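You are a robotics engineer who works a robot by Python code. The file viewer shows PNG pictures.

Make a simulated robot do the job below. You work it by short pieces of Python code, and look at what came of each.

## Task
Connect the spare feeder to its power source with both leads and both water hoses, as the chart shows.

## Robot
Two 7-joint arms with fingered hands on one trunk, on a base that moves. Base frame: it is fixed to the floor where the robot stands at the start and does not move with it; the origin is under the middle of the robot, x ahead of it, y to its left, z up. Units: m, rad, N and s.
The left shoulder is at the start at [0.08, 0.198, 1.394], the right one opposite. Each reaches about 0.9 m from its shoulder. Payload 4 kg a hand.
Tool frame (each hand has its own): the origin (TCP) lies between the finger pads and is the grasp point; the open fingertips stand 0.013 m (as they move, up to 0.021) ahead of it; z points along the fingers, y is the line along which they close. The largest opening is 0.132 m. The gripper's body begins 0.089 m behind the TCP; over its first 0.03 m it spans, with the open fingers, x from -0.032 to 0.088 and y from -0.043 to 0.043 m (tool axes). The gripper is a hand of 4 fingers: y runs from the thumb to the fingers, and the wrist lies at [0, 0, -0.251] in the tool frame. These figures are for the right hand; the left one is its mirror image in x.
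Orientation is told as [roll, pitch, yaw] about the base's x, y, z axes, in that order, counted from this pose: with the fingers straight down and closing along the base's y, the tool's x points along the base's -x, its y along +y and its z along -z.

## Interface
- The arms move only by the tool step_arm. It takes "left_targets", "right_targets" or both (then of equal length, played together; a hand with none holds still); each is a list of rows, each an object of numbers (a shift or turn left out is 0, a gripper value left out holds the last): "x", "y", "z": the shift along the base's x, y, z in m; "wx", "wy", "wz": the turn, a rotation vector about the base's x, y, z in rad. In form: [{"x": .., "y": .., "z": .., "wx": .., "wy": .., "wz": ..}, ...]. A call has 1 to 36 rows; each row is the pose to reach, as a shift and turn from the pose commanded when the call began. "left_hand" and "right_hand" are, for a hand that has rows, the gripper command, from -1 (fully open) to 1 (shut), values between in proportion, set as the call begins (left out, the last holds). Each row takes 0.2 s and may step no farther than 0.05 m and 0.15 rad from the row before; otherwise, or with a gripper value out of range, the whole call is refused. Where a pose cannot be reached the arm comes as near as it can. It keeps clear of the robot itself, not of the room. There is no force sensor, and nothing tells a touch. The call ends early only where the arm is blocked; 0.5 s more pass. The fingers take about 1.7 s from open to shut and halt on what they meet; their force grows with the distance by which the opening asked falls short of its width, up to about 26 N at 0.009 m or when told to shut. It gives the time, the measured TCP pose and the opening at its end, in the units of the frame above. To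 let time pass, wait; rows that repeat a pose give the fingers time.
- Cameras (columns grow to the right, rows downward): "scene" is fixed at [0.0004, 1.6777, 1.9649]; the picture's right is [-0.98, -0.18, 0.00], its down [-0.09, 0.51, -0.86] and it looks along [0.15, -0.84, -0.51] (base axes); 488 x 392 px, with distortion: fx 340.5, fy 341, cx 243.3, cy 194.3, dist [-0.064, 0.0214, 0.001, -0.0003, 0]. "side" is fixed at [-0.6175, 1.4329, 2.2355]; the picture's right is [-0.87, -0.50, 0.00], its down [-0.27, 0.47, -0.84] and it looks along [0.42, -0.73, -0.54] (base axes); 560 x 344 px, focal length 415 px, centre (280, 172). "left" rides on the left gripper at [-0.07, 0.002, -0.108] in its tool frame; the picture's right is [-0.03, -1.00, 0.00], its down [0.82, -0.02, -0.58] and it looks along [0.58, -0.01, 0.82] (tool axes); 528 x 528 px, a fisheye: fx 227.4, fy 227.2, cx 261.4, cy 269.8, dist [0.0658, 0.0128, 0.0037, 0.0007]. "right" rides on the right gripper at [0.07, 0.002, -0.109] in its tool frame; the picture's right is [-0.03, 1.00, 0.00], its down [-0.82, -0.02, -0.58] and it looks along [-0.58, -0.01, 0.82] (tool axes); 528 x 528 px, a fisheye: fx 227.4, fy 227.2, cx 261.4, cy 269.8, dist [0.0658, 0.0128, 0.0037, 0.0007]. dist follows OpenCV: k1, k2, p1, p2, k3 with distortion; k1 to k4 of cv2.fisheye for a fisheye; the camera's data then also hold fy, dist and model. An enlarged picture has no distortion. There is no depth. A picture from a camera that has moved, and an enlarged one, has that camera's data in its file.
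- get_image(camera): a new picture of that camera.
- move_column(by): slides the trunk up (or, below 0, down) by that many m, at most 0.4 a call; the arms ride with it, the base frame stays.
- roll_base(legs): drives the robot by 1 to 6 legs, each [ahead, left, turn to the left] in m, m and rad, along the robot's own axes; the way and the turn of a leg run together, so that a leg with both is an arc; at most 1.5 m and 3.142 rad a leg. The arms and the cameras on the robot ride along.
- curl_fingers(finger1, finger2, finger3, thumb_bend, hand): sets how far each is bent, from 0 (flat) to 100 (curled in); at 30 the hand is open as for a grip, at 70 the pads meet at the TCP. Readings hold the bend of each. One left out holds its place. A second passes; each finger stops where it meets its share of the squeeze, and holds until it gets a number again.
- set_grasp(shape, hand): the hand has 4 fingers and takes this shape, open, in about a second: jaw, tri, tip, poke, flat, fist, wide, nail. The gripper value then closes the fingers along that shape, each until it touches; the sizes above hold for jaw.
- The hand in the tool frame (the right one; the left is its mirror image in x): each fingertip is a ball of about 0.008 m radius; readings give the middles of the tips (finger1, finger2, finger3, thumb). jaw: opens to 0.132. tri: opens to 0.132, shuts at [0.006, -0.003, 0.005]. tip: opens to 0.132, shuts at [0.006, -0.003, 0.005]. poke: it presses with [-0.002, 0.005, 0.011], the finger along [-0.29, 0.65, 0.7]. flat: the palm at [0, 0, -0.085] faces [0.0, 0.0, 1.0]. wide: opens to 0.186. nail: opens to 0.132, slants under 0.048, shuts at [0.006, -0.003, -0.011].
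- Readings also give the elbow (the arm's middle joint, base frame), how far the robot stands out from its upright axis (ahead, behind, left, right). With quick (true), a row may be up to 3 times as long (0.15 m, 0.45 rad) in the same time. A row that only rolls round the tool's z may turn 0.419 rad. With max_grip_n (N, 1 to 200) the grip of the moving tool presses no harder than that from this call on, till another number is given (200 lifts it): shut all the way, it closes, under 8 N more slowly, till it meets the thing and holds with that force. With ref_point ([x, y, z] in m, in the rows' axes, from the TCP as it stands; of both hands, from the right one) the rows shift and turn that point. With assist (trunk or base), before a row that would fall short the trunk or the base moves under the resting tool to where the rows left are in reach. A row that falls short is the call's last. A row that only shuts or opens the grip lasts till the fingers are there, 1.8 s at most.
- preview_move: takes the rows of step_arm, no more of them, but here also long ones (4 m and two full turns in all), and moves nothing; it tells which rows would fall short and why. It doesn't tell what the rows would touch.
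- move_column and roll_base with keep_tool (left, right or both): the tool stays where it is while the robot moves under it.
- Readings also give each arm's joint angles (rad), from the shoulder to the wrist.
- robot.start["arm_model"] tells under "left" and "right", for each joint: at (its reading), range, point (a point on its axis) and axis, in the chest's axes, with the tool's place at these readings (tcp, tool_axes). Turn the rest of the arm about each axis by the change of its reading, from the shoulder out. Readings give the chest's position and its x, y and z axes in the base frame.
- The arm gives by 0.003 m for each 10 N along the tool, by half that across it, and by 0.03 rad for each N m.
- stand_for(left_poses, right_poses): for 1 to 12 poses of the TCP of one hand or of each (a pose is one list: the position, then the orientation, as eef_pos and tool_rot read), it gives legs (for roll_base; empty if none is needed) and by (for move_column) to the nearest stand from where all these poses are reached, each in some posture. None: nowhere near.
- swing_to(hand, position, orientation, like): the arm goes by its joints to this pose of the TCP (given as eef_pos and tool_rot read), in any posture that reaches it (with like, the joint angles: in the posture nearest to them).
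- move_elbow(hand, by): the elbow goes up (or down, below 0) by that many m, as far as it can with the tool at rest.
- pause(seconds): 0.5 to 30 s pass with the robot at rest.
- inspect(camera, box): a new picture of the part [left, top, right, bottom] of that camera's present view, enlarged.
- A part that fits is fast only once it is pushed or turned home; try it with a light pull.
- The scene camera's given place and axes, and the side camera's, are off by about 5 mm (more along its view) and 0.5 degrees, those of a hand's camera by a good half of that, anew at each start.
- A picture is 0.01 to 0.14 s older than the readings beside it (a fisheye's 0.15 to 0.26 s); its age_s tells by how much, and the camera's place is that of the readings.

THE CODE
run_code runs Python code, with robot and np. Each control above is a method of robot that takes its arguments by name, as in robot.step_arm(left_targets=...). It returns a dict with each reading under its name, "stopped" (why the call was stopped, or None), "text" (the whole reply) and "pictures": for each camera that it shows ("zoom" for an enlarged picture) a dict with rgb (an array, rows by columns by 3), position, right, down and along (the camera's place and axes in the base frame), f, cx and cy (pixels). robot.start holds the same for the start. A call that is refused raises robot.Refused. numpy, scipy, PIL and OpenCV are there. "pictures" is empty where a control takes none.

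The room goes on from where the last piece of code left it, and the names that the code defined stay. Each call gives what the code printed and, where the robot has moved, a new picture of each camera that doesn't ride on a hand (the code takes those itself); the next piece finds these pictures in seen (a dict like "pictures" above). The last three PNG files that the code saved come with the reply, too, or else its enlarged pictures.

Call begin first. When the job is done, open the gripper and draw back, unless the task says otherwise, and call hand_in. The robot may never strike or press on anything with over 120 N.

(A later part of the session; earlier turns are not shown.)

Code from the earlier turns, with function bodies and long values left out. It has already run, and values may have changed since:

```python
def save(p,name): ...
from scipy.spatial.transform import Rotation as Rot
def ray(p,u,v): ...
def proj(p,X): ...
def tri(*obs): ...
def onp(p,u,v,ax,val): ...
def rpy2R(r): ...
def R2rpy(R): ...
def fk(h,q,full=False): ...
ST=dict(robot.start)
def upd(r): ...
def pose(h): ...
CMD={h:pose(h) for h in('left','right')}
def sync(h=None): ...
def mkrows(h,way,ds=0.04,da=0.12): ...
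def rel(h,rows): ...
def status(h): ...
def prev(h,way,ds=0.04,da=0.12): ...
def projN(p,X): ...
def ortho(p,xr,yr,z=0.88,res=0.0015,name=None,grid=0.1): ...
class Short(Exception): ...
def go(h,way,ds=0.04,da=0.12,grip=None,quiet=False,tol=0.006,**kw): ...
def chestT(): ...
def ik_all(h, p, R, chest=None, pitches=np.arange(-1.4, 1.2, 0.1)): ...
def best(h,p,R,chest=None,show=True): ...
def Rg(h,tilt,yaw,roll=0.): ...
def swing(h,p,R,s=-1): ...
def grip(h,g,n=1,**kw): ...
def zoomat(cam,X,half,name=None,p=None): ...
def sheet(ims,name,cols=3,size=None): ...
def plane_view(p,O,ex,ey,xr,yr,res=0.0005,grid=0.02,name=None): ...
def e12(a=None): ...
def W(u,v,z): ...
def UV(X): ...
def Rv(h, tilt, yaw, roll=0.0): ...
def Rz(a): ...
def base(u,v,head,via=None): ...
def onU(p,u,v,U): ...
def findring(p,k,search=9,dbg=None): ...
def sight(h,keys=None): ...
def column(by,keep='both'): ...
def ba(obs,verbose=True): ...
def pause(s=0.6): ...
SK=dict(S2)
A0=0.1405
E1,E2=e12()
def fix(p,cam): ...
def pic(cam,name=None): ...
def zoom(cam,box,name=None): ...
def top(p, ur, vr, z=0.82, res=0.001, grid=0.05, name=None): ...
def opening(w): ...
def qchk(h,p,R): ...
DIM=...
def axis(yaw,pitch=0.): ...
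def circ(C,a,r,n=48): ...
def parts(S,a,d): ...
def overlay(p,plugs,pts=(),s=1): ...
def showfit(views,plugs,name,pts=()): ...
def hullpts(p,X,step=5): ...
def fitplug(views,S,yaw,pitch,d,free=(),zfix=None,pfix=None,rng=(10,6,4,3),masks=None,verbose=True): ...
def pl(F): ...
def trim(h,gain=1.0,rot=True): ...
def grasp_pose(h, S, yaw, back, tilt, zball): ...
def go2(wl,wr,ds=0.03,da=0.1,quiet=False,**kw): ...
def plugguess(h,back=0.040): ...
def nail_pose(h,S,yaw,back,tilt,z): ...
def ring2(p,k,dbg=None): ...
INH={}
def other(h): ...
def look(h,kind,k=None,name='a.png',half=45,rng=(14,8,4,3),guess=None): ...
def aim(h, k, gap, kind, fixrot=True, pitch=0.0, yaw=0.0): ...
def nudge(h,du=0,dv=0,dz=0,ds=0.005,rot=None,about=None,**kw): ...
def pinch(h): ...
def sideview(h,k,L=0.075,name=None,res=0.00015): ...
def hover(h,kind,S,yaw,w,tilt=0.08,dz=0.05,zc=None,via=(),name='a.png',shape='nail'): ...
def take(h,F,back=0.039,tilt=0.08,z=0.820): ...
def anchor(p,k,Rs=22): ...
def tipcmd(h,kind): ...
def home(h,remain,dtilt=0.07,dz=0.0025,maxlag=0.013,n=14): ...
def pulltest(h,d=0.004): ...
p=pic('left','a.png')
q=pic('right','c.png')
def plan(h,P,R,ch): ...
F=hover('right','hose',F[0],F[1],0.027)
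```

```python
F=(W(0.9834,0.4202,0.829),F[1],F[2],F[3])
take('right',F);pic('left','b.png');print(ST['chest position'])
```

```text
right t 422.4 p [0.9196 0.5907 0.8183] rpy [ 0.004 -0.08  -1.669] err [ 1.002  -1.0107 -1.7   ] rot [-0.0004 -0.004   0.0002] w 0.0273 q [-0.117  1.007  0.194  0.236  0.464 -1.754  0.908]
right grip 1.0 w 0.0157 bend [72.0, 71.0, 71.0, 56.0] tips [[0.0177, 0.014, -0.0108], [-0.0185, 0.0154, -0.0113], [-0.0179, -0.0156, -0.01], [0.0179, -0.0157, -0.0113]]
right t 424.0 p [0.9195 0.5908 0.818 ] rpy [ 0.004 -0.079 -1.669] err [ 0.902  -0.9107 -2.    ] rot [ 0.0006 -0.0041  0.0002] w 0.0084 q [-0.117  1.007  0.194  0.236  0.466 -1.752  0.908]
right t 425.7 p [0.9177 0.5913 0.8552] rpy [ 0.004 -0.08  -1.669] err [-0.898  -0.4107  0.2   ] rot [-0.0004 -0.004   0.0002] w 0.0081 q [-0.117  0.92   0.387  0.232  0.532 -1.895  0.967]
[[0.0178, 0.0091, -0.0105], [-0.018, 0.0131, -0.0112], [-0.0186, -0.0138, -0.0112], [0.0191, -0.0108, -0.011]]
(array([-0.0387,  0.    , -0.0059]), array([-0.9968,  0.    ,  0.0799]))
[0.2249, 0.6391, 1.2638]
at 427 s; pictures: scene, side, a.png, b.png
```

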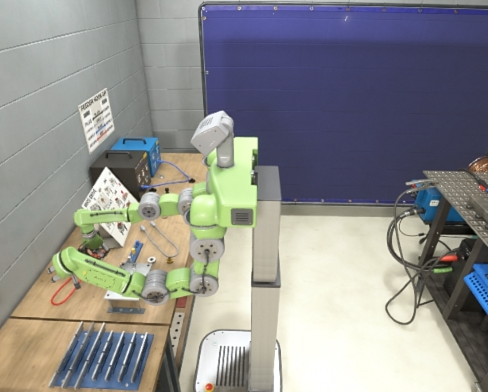

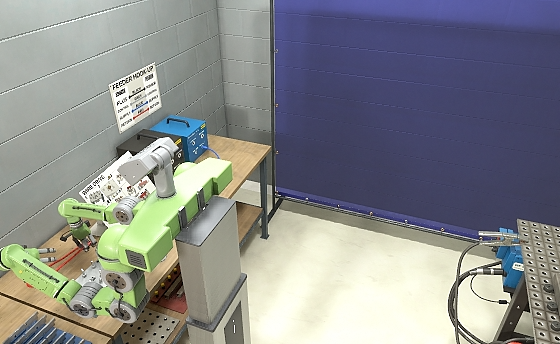

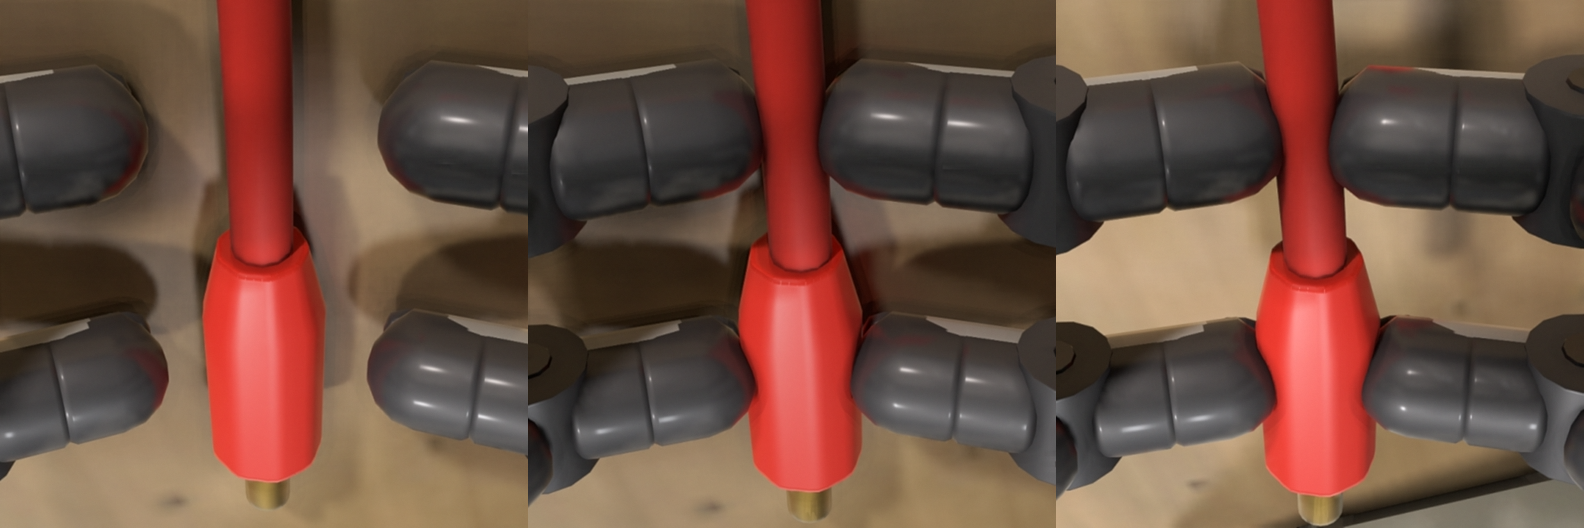

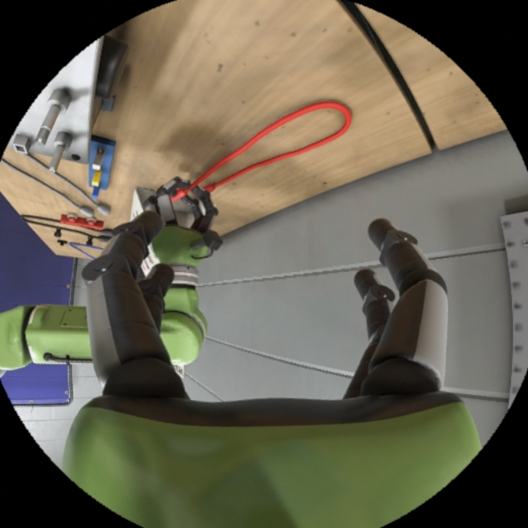

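```python
go('right',[(W(0.97,0.465,0.895),Rv('right',0.08,A0-1.83)),(W(0.85,0.46,0.905),Rv('right',0.08,A0-1.95))],ds=0.012);pause(0.8)
p=pic('left','a.png');q=pic('right','c.png');top(q,(0.8,1.15),(0.3,0.8),z=0.828,res=0.0007,name='b.png');
```

```text
right t 431.4 p [0.7765 0.5761 0.9033] rpy [ 0.001 -0.084 -1.805] err [-0.7066  1.6003 -1.7   ] rot [-0.0041 -0.      0.0046] w 0.008 q [-0.159 -0.016  1.463  0.396  0.838 -2.407  1.428]
at 432 s; pictures: scene, side, a.png, c.png, b.png
```

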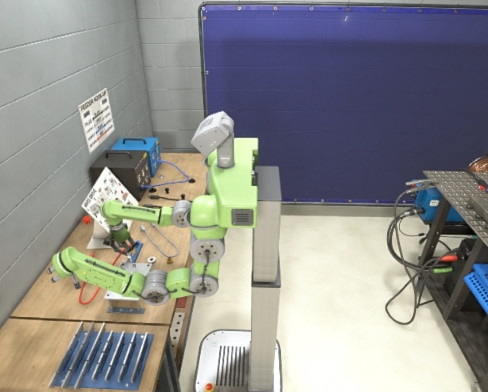

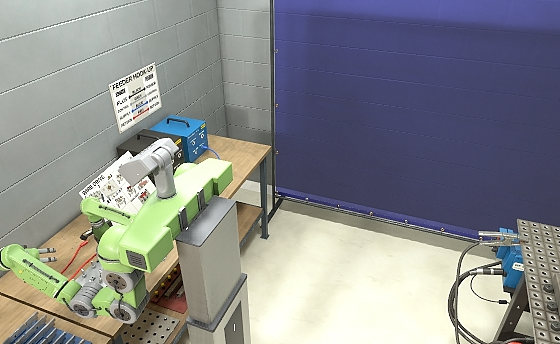

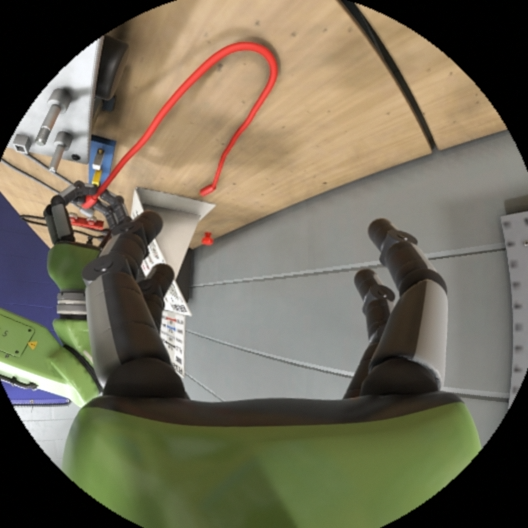

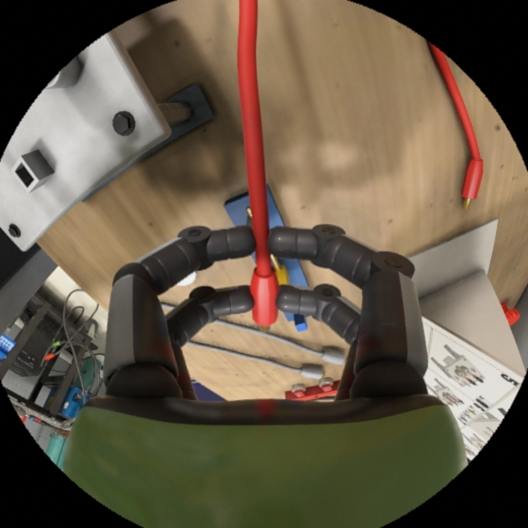

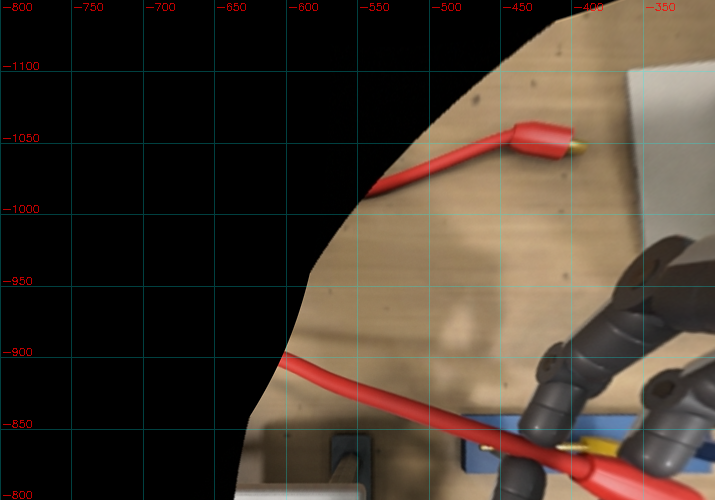

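```python
go('right',[(W(0.86,0.47,0.97),Rv('right',0.08,A0-1.9)),(W(0.83,0.51,0.99),Rv('right',0.08,A0-1.95))],ds=0.012);pause(0.8)
p=pic('left','a.png');q=pic('right','c.png');top(p,(0.8,1.15),(0.3,0.85),z=0.828,res=0.0007,name='b.png');
```

```text
right t 434.8 p [0.7509 0.6228 0.9907] rpy [ 0.009 -0.082 -1.805] err [0.4982 1.5938 0.7   ] rot [-0.004  -0.0083  0.0052] w 0.008 q [-0.272  0.049  1.691  0.236  1.08  -2.709  1.775]
at 436 s; pictures: scene, side, a.png, c.png, b.png
```

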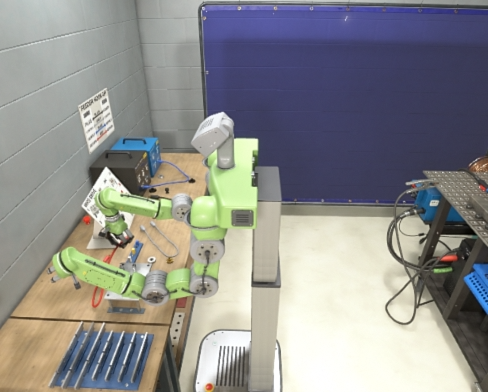

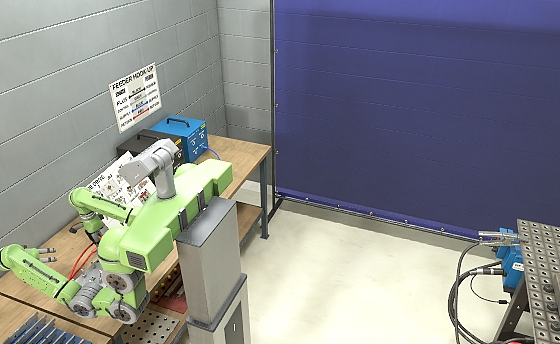

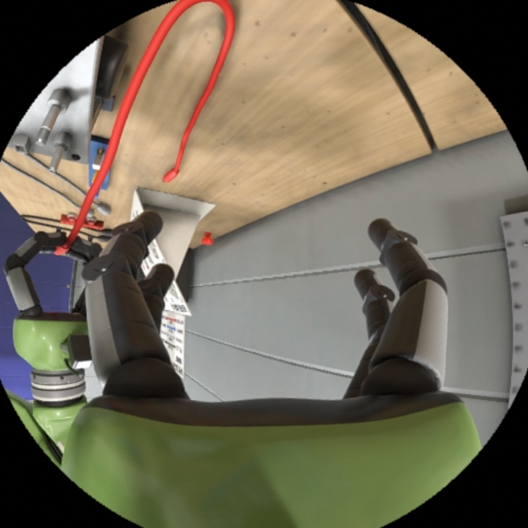

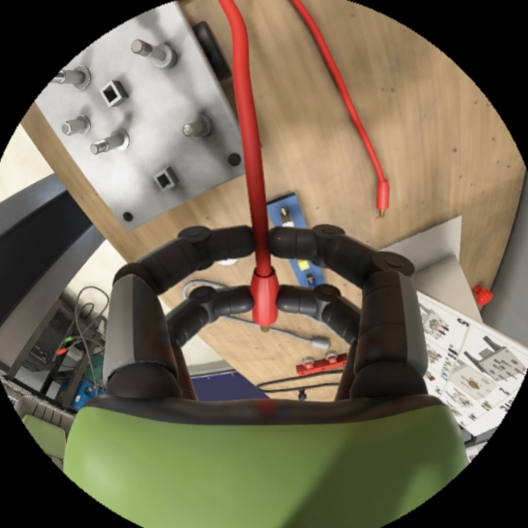

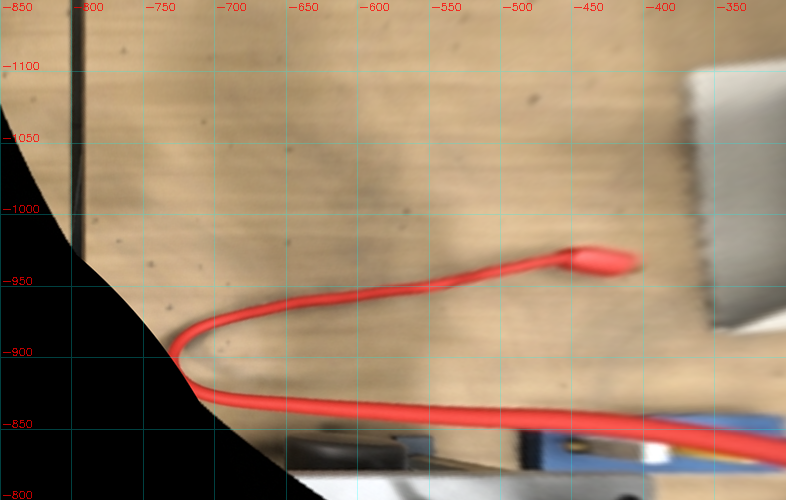

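```python
go('right',[(W(0.83,0.45,0.95),Rv('right',0.08,A0-1.9)),(W(0.82,0.41,0.915),Rv('right',0.08,A0-1.9))],ds=0.012);pause(0.8)
p=pic('left','a.png');top(p,(0.8,1.15),(0.3,0.85),z=0.828,res=0.0007,name='b.png')
prev('left',[(W(0.96,0.6,1.0),Rv('left',0.3,A0-1.6)),(W(0.97,0.46,0.93),Rv('left',0.08,A0-1.7)),(W(0.97,0.46,0.82),Rv('left',0.08,A0-1.7))])
```

```text
right t 439.0 p [0.7553 0.5203 0.9142] rpy [ 0.001 -0.078 -1.759] err [ 0.7959 -0.4912 -0.8   ] rot [ 0.0018 -0.0014  0.0006] w 0.008 q [-0.054 -0.204  1.55   0.583  0.948 -2.555  1.384]
left hand would fall short: row 12, 13, 14, 15 (row 12: the arm is stretched; short by 0.036 m and 0.052 rad; no clear posture reaches the last pose from here; it does with the base 0.071 m ahead and -0.071 to the left; it does with the tool turned by [-0.367, -0.367, 0.035] rad about the base axes; with assist the robot looks for a place from which the rows are in reach)
left fingertips at the last pose, as now bent (base frame): [[0.828, 0.608, 0.814], [0.83, 0.572, 0.816], [0.965, 0.574, 0.816], [0.963, 0.609, 0.813]]
at 440 s; pictures: scene, side, a.png, b.png
```

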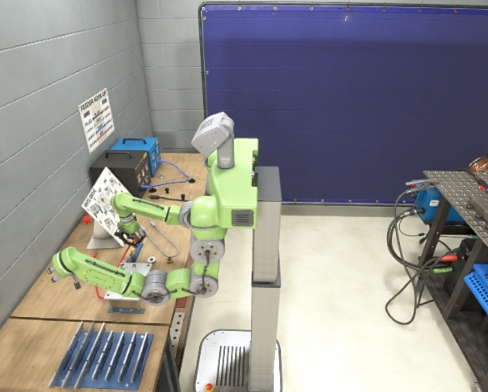

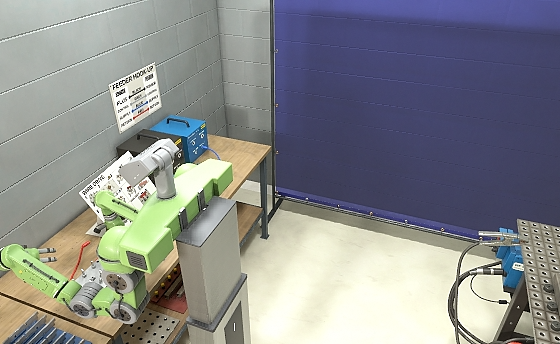

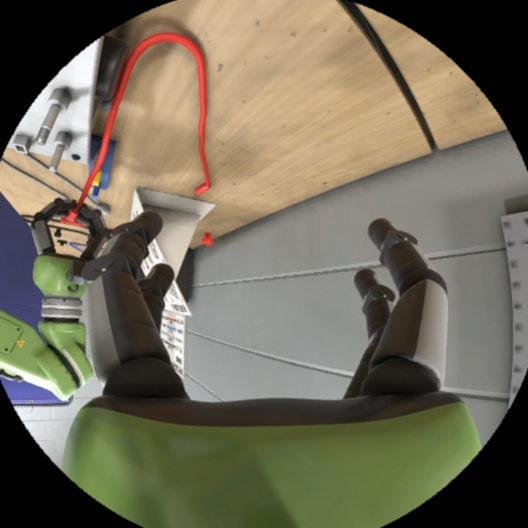

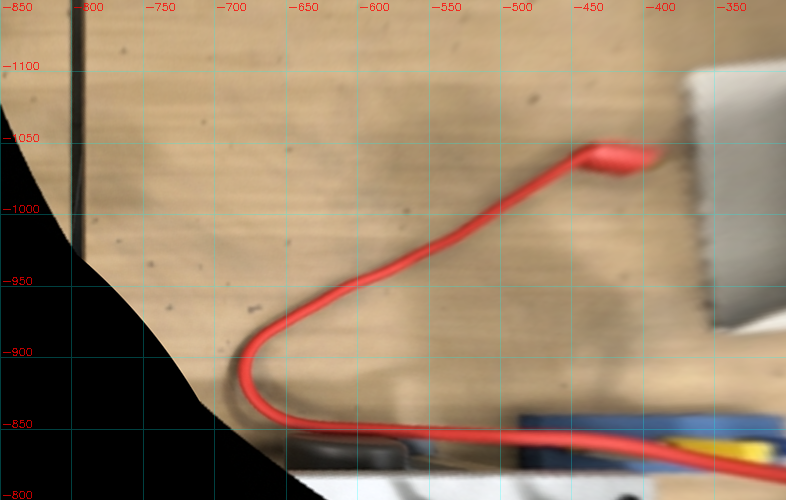

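```python
go('left',[(W(0.95,0.62,0.98),Rv('left',0.3,A0-1.08)),(W(0.955,0.59,0.90),Rv('left',0.03,A0-1.08))],grip=opening(0.028),ds=0.025);pause(0.8)
print(UV(np.array(ST['left_elbow'])))
p2=pic('left','a.png')
a=top(p,(0.85,1.1),(0.4,0.75),z=0.825,res=0.0006,grid=0.02);b=top(p2,(0.85,1.1),(0.4,0.75),z=0.825,res=0.0006,grid=0.02);sheet([a,b],'b.png',2)
```

```text
left t 442.8 p [0.8641 0.7178 0.9007] rpy [-0.002  0.031  2.198] err [ 1.133  -0.1227  0.7   ] rot [ 0.0004 -0.0022 -0.004 ] w 0.0297 q [-0.347  0.785  0.524  0.456  0.773 -2.161 -1.553]
[0.6617 0.7026 1.1328]
at 444 s; pictures: scene, side, a.png, b.png
```

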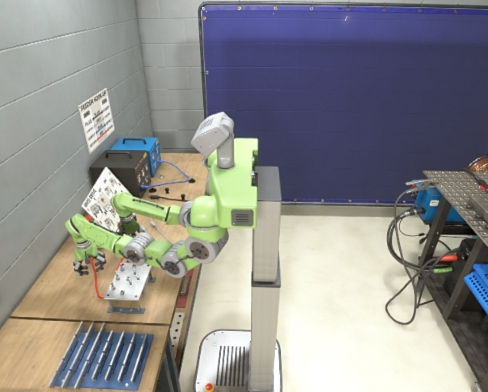

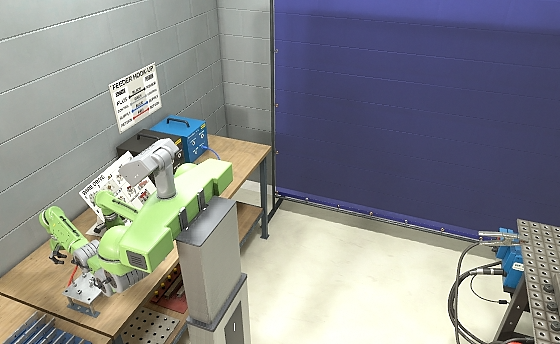

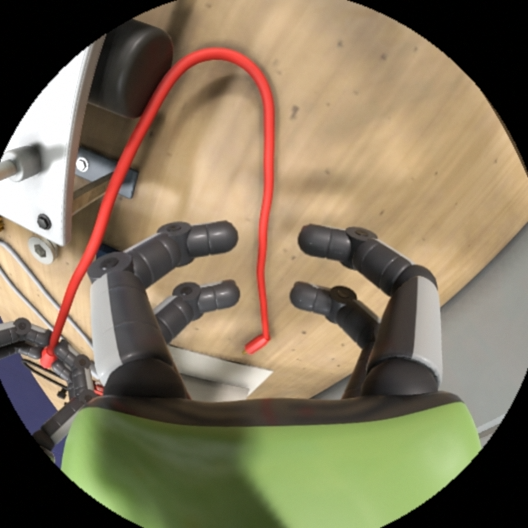

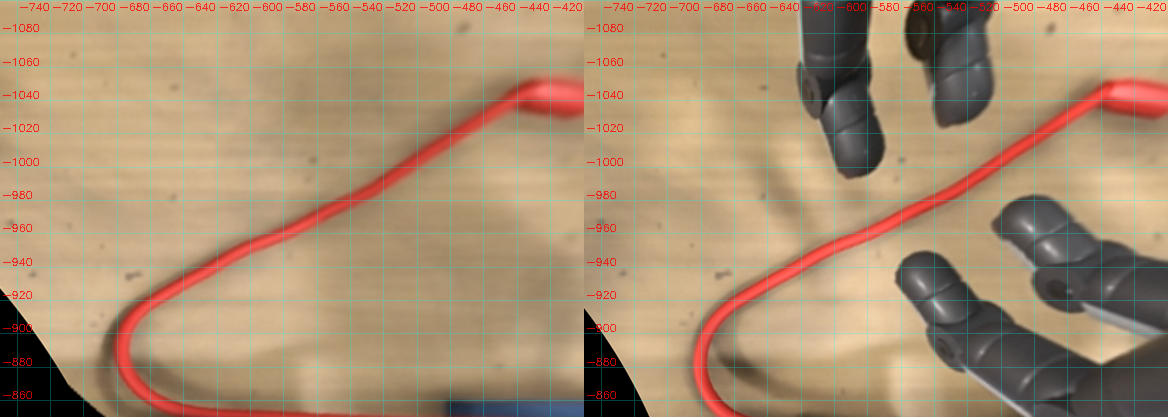

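```python
Rq=Rv('left',0.0,A0-1.134)
go('left',(W(0.9615,0.579,0.84),Rq),ds=0.02,grip=opening(0.022));trim('left');go('left',(W(0.9615,0.579,0.8185),Rq),ds=0.005)
grip('left',1.0);pause(0.6);zA=zoomat('left',CMD['left'][0],70)
go('left',(W(0.96,0.579,0.87),Rq),ds=0.008);pause(0.5);print(ST['left_fingertips']);zB=zoomat('left',CMD['left'][0],70)
sheet([zA,zB],'a.png',2);pic('left','b.png');
```

```text
left t 444.9 p [0.8736 0.7087 0.8397] rpy [ 0.002 -0.001  2.145] err [ 2.6566  0.7587 -0.3   ] rot [-0.0003  0.0022 -0.0031] w 0.0206 q [-0.367  0.981  0.192  0.387  0.609 -1.892 -1.737]
left t 445.6 p [0.8703 0.707  0.8401] rpy [0.001 0.001 2.145] err [-0.6434 -0.9413  0.1   ] rot [-0.0014  0.0003 -0.0031] w 0.0212 q [-0.37   0.955  0.218  0.4    0.616 -1.906 -1.724]
left t 447.4 p [0.8691 0.7066 0.8189] rpy [0.001 0.001 2.145] err [-1.8434 -1.3413  0.4   ] rot [-0.0014  0.0003 -0.0031] w 0.0212 q [-0.37   0.998  0.127  0.38   0.572 -1.819 -1.768]
left grip 1.0 w 0.0 bend [74.0, 74.0, 74.0, 60.0] tips [[-0.0179, 0.0075, -0.0098], [0.0183, 0.0095, -0.0102], [0.018, -0.0078, -0.0085], [-0.0186, -0.0103, -0.0096]]
left t 453.0 p [0.8674 0.7065 0.8711] rpy [0.    0.001 2.151] err [-2.0581 -1.2313  1.1   ] rot [-0.0008 -0.0005  0.0029] w 0.0 q [-0.372  0.885  0.365  0.41   0.677 -2.032 -1.653]
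[[-0.0179, 0.0075, -0.0098], [0.0183, 0.0095, -0.0102], [0.018, -0.0085, -0.0103], [-0.0186, -0.0103, -0.0096]]
at 456 s; pictures: scene, side, a.png, b.png
```

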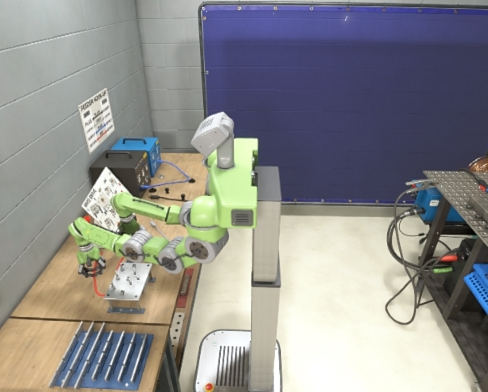

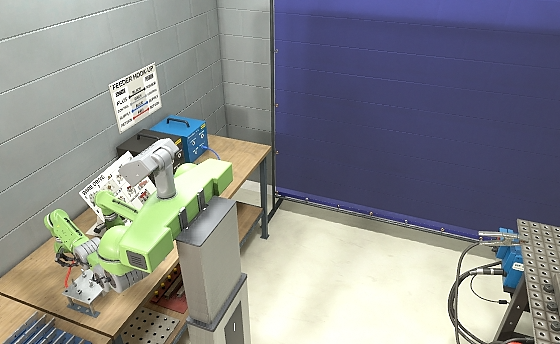

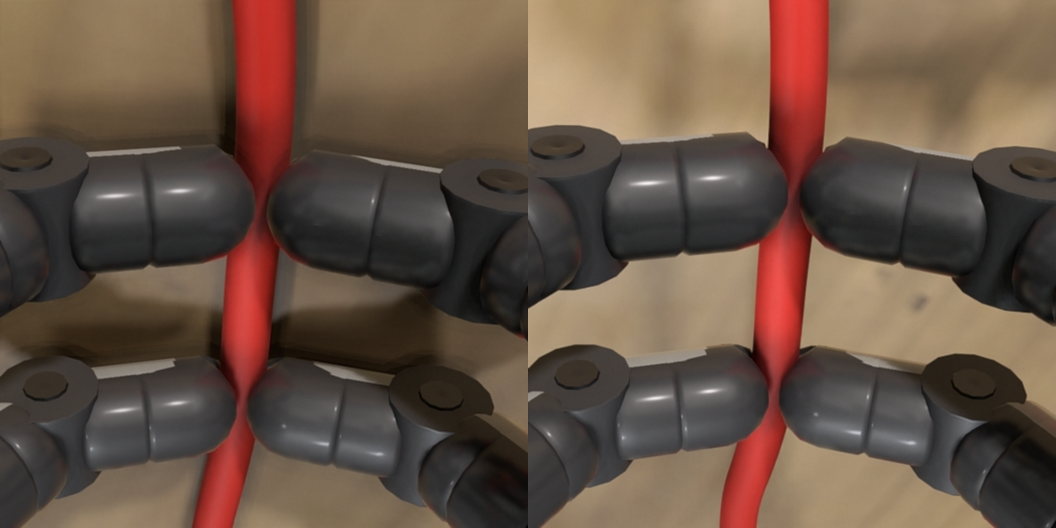

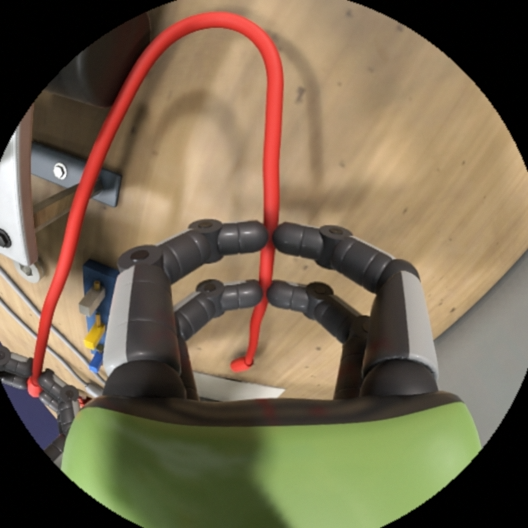

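```python
go2((W(0.955,0.58,0.92),Rv('left',0.15,A0-1.134)),(W(0.845,0.41,0.93),Rv('right',0.15,A0-1.9)),ds=0.012)
column(0.15,keep=None);pause();status('left');status('right')
pic('left','a.png');zoom('scene',[60,170,200,320],'b.png');
```

```text
left t 462.7 p [0.8623 0.708  0.9196] rpy [0.001 0.151 2.149] err [-2.0674 -0.0212 -0.4   ] rot [-0.0014  0.0003  0.0008] w 0.0 q [-0.328  0.653  0.675  0.527  0.869 -2.175 -1.592]
right t 462.7 p [0.78   0.5236 0.9279] rpy [ 0.007 -0.148 -1.757] err [ 0.7422 -0.6922 -2.1   ] rot [ 0.0007 -0.0072  0.0035] w 0.008 q [-0.089 -0.024  1.484  0.464  0.904 -2.59   1.419]
 None [0.2244, 0.6382, 1.4034]
left t 467.3 p [0.8632 0.7077 1.0705] rpy [-0.001  0.151  2.149] err [0.1 0.  0.4] rot [ 0.0011 -0.0017  0.0003] w 0.0 q [-0.328  0.653  0.689  0.525  0.881 -2.192 -1.578]
right t 467.3 p [0.7804 0.5259 1.0791] rpy [ 0.005 -0.149 -1.759] err [ 0.4  0.  -0.1] rot [-0.0006  0.0021 -0.0023] w 0.0081 q [-0.091 -0.014  1.491  0.457  0.932 -2.621  1.445]
at 467 s; pictures: scene, side, a.png, b.png
```

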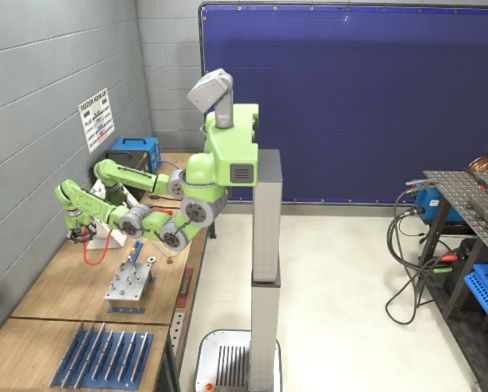

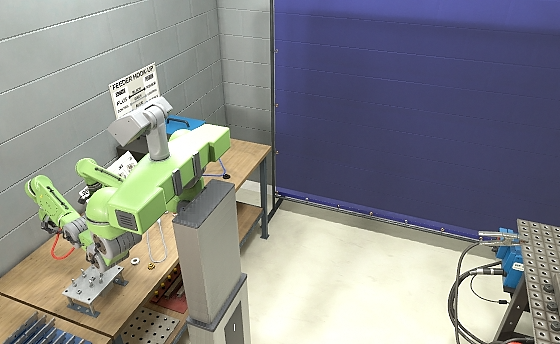

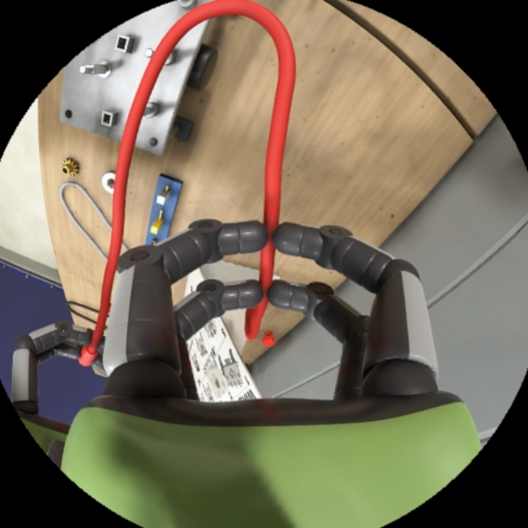

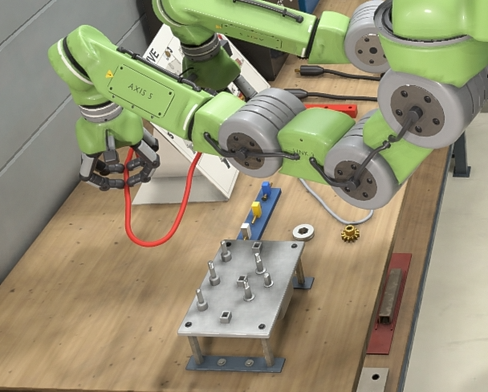

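```python
go2([(W(0.88,0.65,1.085),Rv('left',0.2,A0-0.5)),(W(0.76,0.68,1.09),Rv('left',0.3,A0+0.25))],[(W(0.86,0.43,1.085),Rv('right',0.2,A0-1.1)),(W(0.88,0.50,1.08),Rv('right',0.2,A0-0.15))],ds=0.02,da=0.06)
pause(0.8);pic('left','a.png');zoom('side',[60,150,200,290],'b.png');
```

```text
left t 474.0 p [0.6564 0.7798 1.0913] rpy [-0.001  0.3   -2.754] err [-0.8851  0.0716  1.3   ] rot [ 0.0009  0.0004 -0.0026] w 0.0 q [-0.435 -0.648  1.599  1.225  0.789 -2.508  0.005]
right t 474.0 p [0.8015 0.6182 1.0803] rpy [-0.003 -0.198 -0.01 ] err [ 0.1905 -0.1067  0.3   ] rot [-0.0029  0.002  -0.0011] w 0.0088 q [-0.229  0.003  1.241  0.864  0.892 -2.484 -0.253]
at 476 s; pictures: scene, side, a.png, b.png
```

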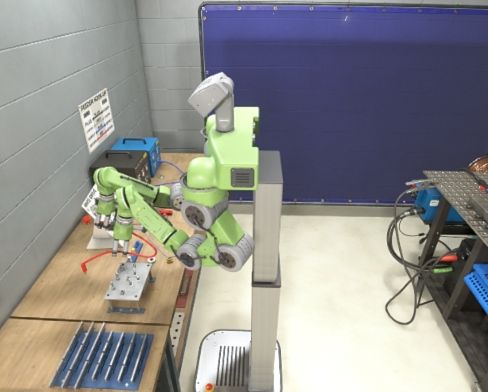

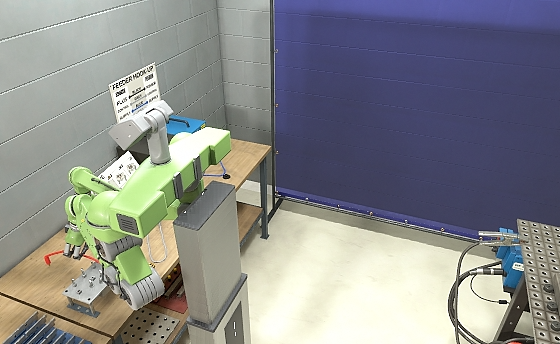

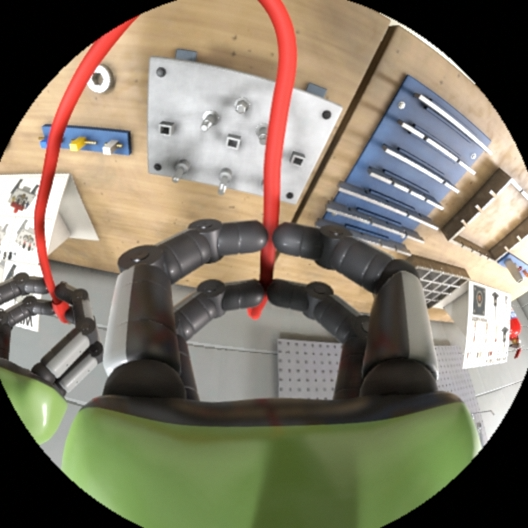

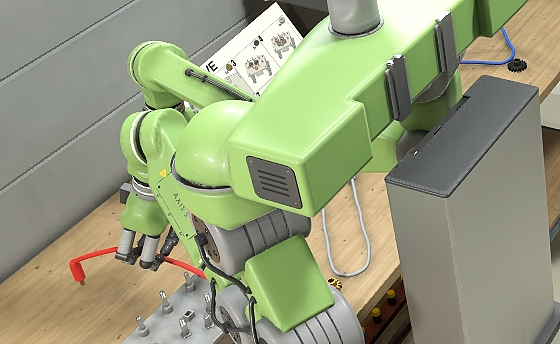

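```python
base(0.27,-0.40,A0,via=[(0.27,0.604,A0)]);pause(1.0);status('left');status('right')
print(UV(pose('left')[0]),UV(pose('right')[0]))
p=pic('left','a.png');q=pic('right','b.png');zoom('scene',[120,110,220,210],'c.png');
```

```text
[[-0.03333873424462133, 0.004521344444136004, 0.0], [0.0015059994352500383, -1.0039988705002119, 0.0]]
 None [0.3283, -0.3567, 0.141] [ 0.2791 -0.4015  1.3909]
left t 504.0 p [ 0.7655 -0.2162  1.0913] rpy [-0.002  0.3   -2.746] err [-0.8  1.2  0.1] rot [0. 0. 0.] w 0.0 q [-0.436 -0.646  1.6    1.218  0.787 -2.508  0.016]
right t 504.0 p [ 0.9098 -0.3786  1.0795] rpy [-0.003 -0.198 -0.012] err [-0.1  0.5  0.1] rot [0. 0. 0.] w 0.0083 q [-0.229  0.003  1.239  0.866  0.89  -2.482 -0.253]
[ 0.7277 -0.3213  1.0913] [ 0.8478 -0.5023  1.0795]
at 504 s; pictures: scene, side, a.png, b.png, c.png
```

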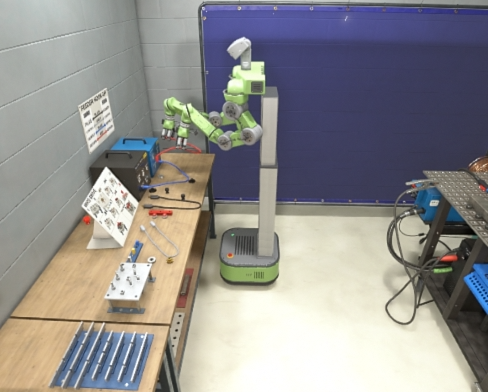

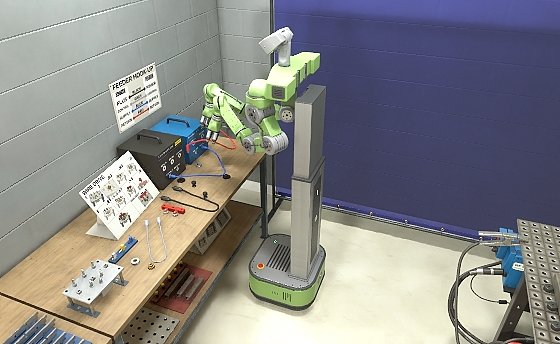

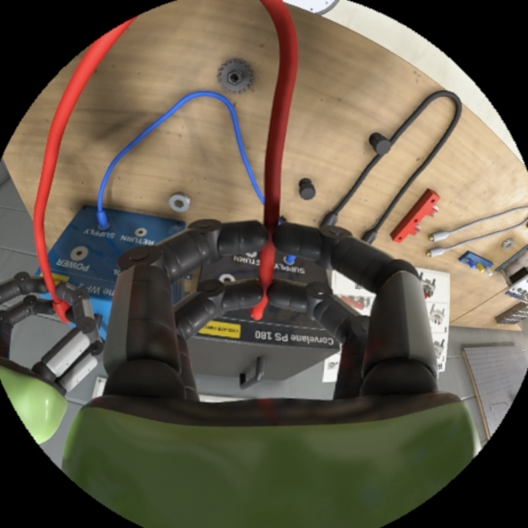

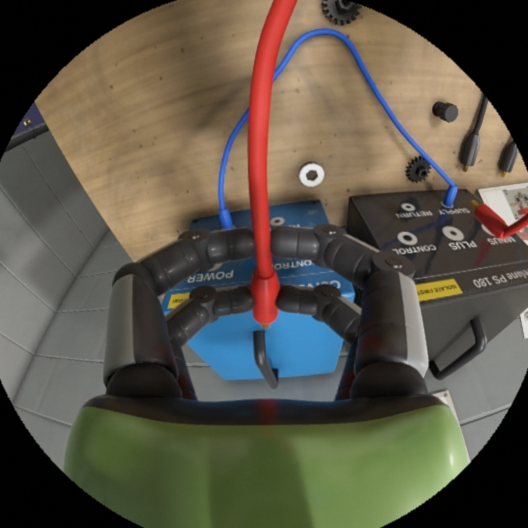

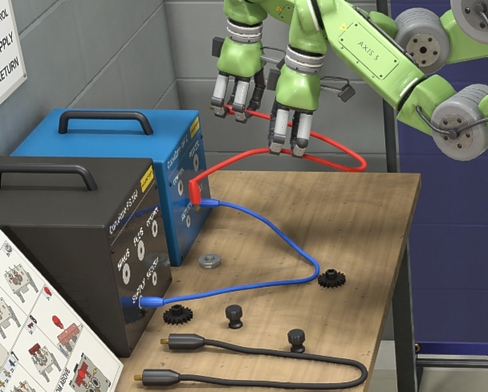

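```python
go2((W(0.76,-0.33,1.06),Rv('left',0.35,A0-0.15)),(W(0.86,-0.50,1.04),Rv('right',0.1,A0)),ds=0.015,da=0.06)
column(-0.1,keep=None);pause(0.8);status('left');status('right')
look('right','hose',rng=(25,14,8,4,3),half=44);pic('left','b.png');
```

```text
left t 506.5 p [ 0.7987 -0.2206  1.0598] rpy [-0.003  0.349  3.129] err [-0.0236 -0.2808 -0.2   ] rot [ 0.0028  0.001  -0.0021] w 0.0 q [-0.349 -0.511  1.337  1.356  0.787 -2.325 -0.548]
right t 506.5 p [ 0.9219 -0.3755  1.0407] rpy [-0.001 -0.104  0.14 ] err [ 0.3553 -0.8598  0.7   ] rot [-0.0004 -0.0041 -0.0006] w 0.008 q [-0.201  0.133  1.096  0.777  0.918 -2.443 -0.435]
 None [0.3321, -0.3569, 1.2868]
left t 509.7 p [ 0.7999 -0.2203  0.9601] rpy [-0.003  0.349  3.129] err [ 2.1 -0.1 -0.9] rot [0. 0. 0.] w 0.0 q [-0.349 -0.506  1.321  1.367  0.789 -2.327 -0.546]
right t 509.7 p [ 0.9216 -0.3746  0.9415] rpy [-0.001 -0.104  0.14 ] err [-1.2  1.5 -1.2] rot [-0.002  -0.0003 -0.0002] w 0.008 q [-0.201  0.134  1.087  0.782  0.915 -2.44  -0.44 ]
S [ 0.898  -0.5001  0.9483] yaw -0.004 pitch -0.017 {} n 117 med 0.66
  in hand [-38.4885  -0.141   -2.8408] [-0.9926 -0.0031  0.1211]
at 510 s; pictures: scene, side, a.png, b.png
```

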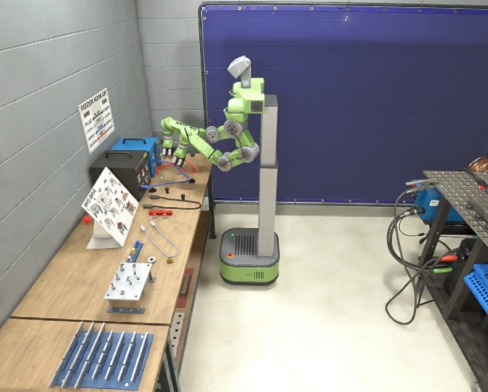

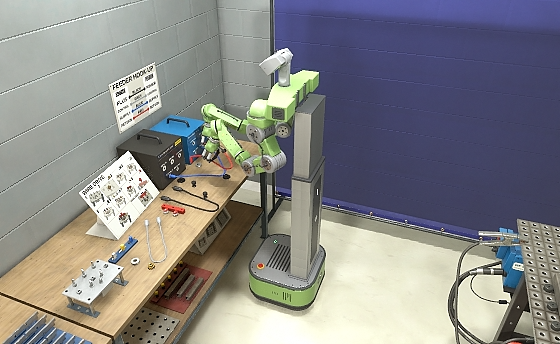

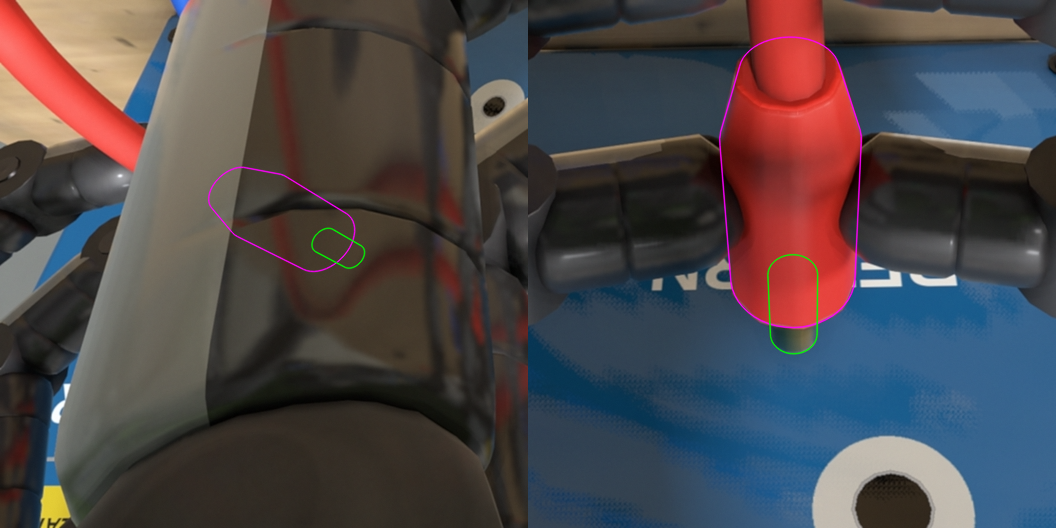

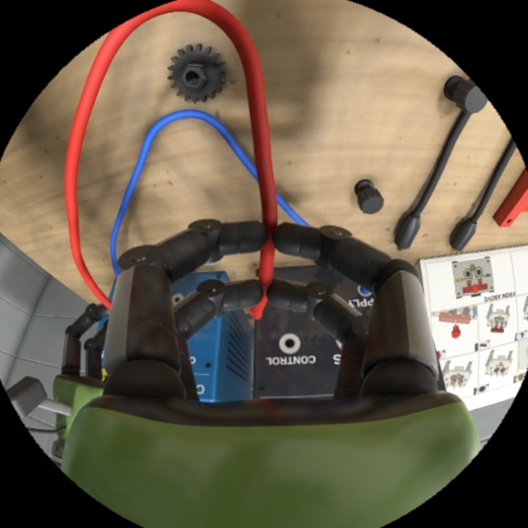

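```python
INH['right']=(np.array([-0.039,0,-0.0055]),np.array([-0.997,0,0.075]))
T=aim('right','fRET',0.02,'hose',pitch=0.02);print(UV(T[0]),R2rpy(T[1]))
go2((W(0.77,-0.32,0.945),Rv('left',0.3,A0+0.25)),T,ds=0.012,da=0.05);pause(0.8)
look('right','hose','fRET',rng=(25,14,8,4,3),half=44);pic('left','b.png');pic('right','c.png');
```

```text
[ 0.8903 -0.4992  0.8654] [ 0.001  -0.0951  0.1404]
left t 512.2 p [ 0.8083 -0.208   0.9442] rpy [ 0.005  0.302 -2.748] err [ 1.0753  1.0173 -0.8   ] rot [-0.0036 -0.0037  0.0016] w 0.0 q [-0.38  -0.442  1.36   1.182  0.686 -2.337 -0.143]
right t 512.2 p [ 0.9513 -0.3687  0.8641] rpy [-0.001 -0.096  0.138] err [-0.1433  0.9232 -1.3476] rot [-0.0018 -0.0012 -0.0026] w 0.008 q [-0.192  0.286  0.78   0.75   0.716 -2.133 -0.644]
  ring n 41 shift [-0.2431 -0.3614 -0.0968]
  ring n 75 shift [ 0.4358 -0.4209  0.747 ]
S [ 0.9276 -0.4986  0.872 ] yaw -0.000 pitch -0.045 {} n 146 med 0.54
  in hand [-38.29    -0.1876  -3.9823] [-0.9898  0.0024  0.1424]
  tip-socket mm [-21.0176   0.6183  -3.5887] shoulder [-36.0025   0.6216  -2.9157]
at 513 s; pictures: scene, side, a.png, b.png, c.png
```

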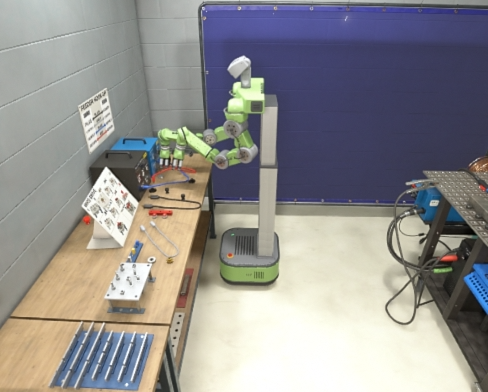

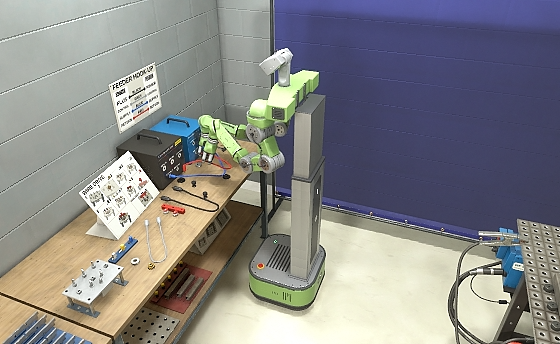

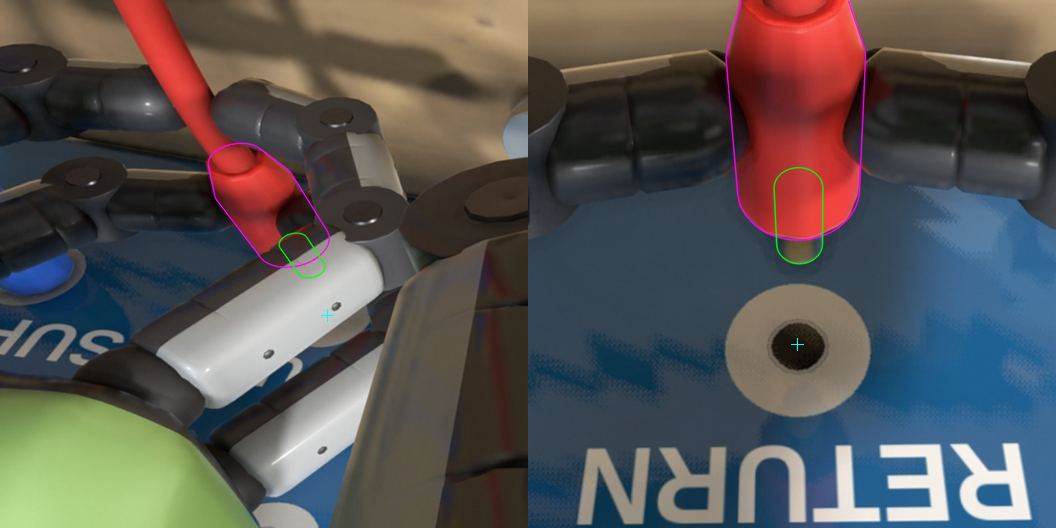

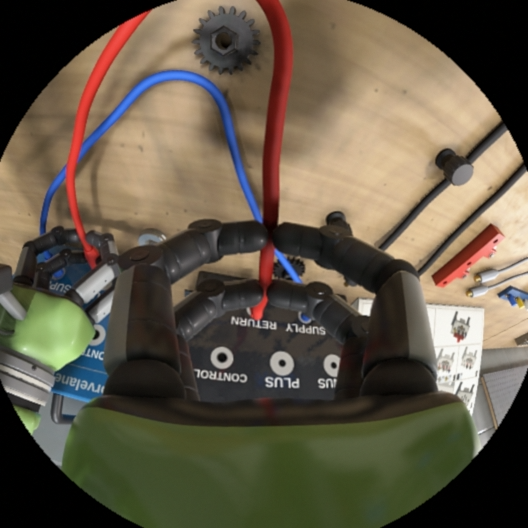

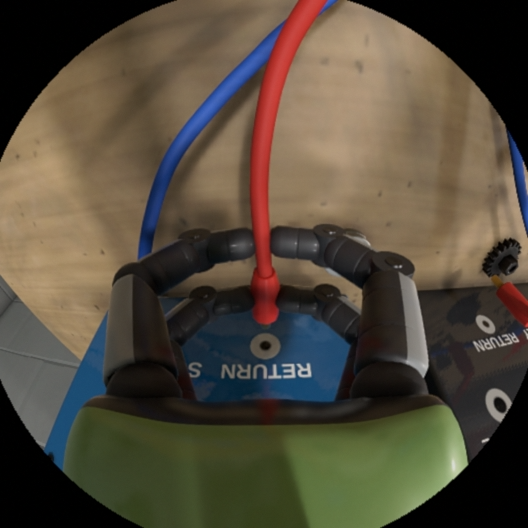

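```python
nudge('right',0.018,-0.0006,0.0032,ds=0.004,rot=-E2*0.045,about=tipcmd('right','hose'));pause(0.8)
def look1(h,kind,k,name='a.png',rng=(10,6,4,3),side=True):
    p,R=pose(h);S=p+R@INH[h][0];a=R@INH[h][1]
    v=anchor(zoomat(h,(S+SK[k])/2-a*0.012,55),k)
    F=fitplug([v],S,np.arctan2(a@E2,a@E1),np.arcsin(a[2]),DIM[kind],rng=rng,pfix=np.arcsin(a[2]))
    S2_,a2,d=pl(F);tip=S2_+a2*d['lp']
    # keep the known distance along the camera's ray
    r=(tip-v['position']);r/=np.linalg.norm(r);tip0=S+a*d['lp'];tip1=tip+r*(r@(tip0-tip))
    print('  tip free',UV(tip-SK[k])*1000,'tip at known range',UV(tip1-SK[k])*1000)
    ims=[overlay(v,[pl(F)],[SK[k]]),v['rgb']]
    if side: ims.append(zoomat(other(h),(S+SK[k])/2,44)['rgb'])
    sheet(ims,name,3);return tip1
look1('right','hose','fRET');
```

```text
right t 514.8 p [ 0.9691 -0.3673  0.8649] rpy [ 0.002 -0.137  0.141] err [-0.6094  0.3458 -1.3829] rot [0.0006 0.0032 0.0007] w 0.008 q [-0.187  0.332  0.731  0.747  0.668 -2.058 -0.691]
  ring n 67 shift [0.4448 0.5707 0.7039]
S [ 0.9453 -0.4992  0.8749] yaw -0.001 pitch -0.002 {} n 118 med 0.72
  tip free [-3.3337  0.011  -0.0963] tip at known range [-2.8561  0.01   -0.4049]
at 516 s; pictures: scene, side, a.png
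```

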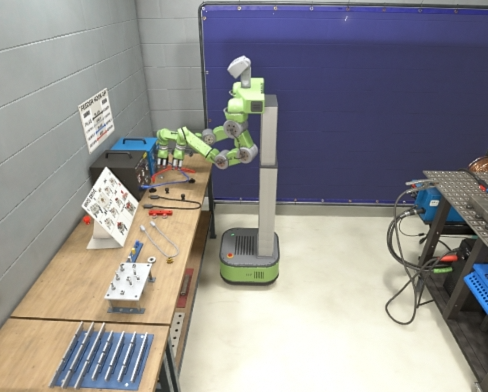

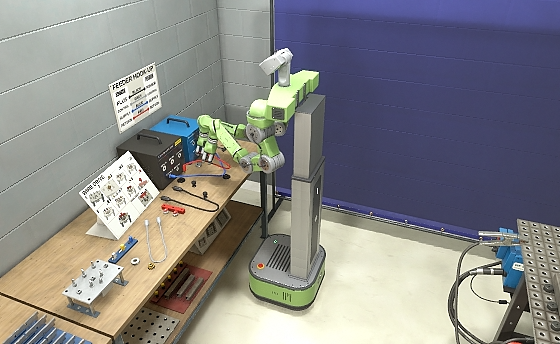

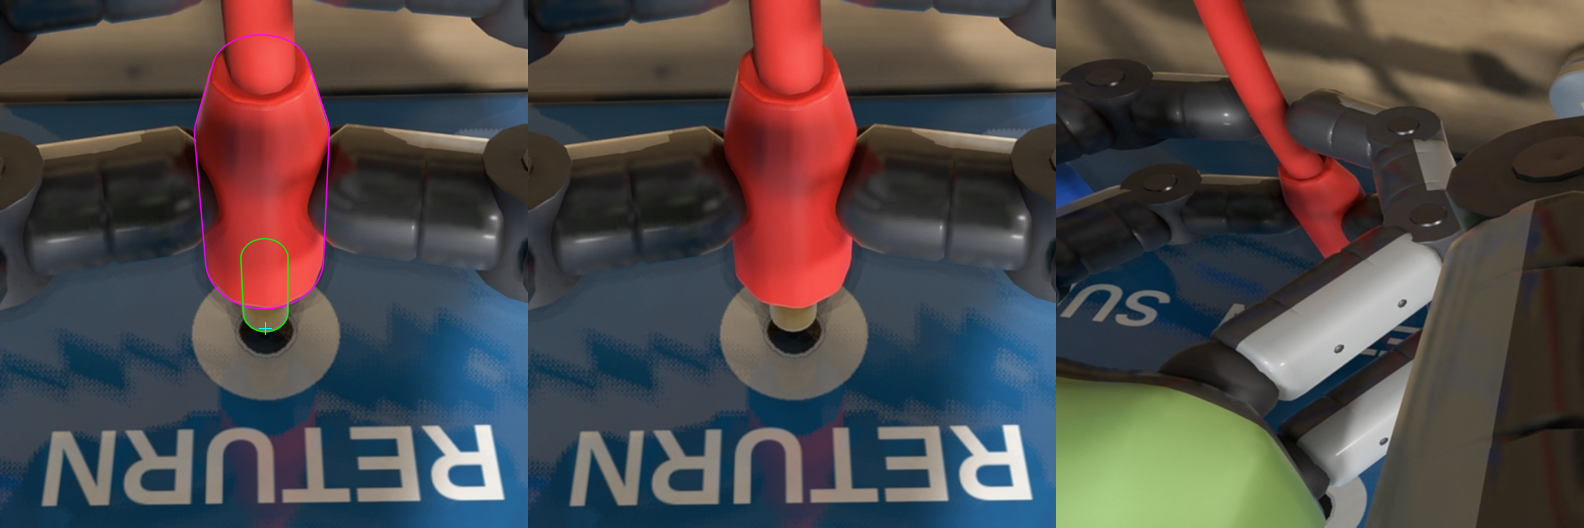

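```python
uA=UV(pose('right')[0])[0]
nudge('right',0.008,0,0.0004,ds=0.002);pause(0.8);print('adv',(UV(pose('right')[0])[0]-uA)*1000)
look1('right','hose','fRET');
```

```text
right t 516.8 p [ 0.9757 -0.3656  0.8646] rpy [-0.001 -0.137  0.14 ] err [-1.9306  0.9255 -2.0829] rot [-0.0024  0.0028 -0.0007] w 0.008 q [-0.185  0.372  0.703  0.723  0.658 -2.04  -0.703]
adv 6.745021573584364
  ring n 66 shift [0.6921 1.4811 1.0309]
S [ 0.9531 -0.4988  0.8735] yaw -0.000 pitch -0.007 {} n 96 med 0.71
  tip free [ 4.5131  0.3839 -1.5542] tip at known range [ 3.7796  0.3856 -1.075 ]
at 518 s; pictures: scene, side, a.png
```

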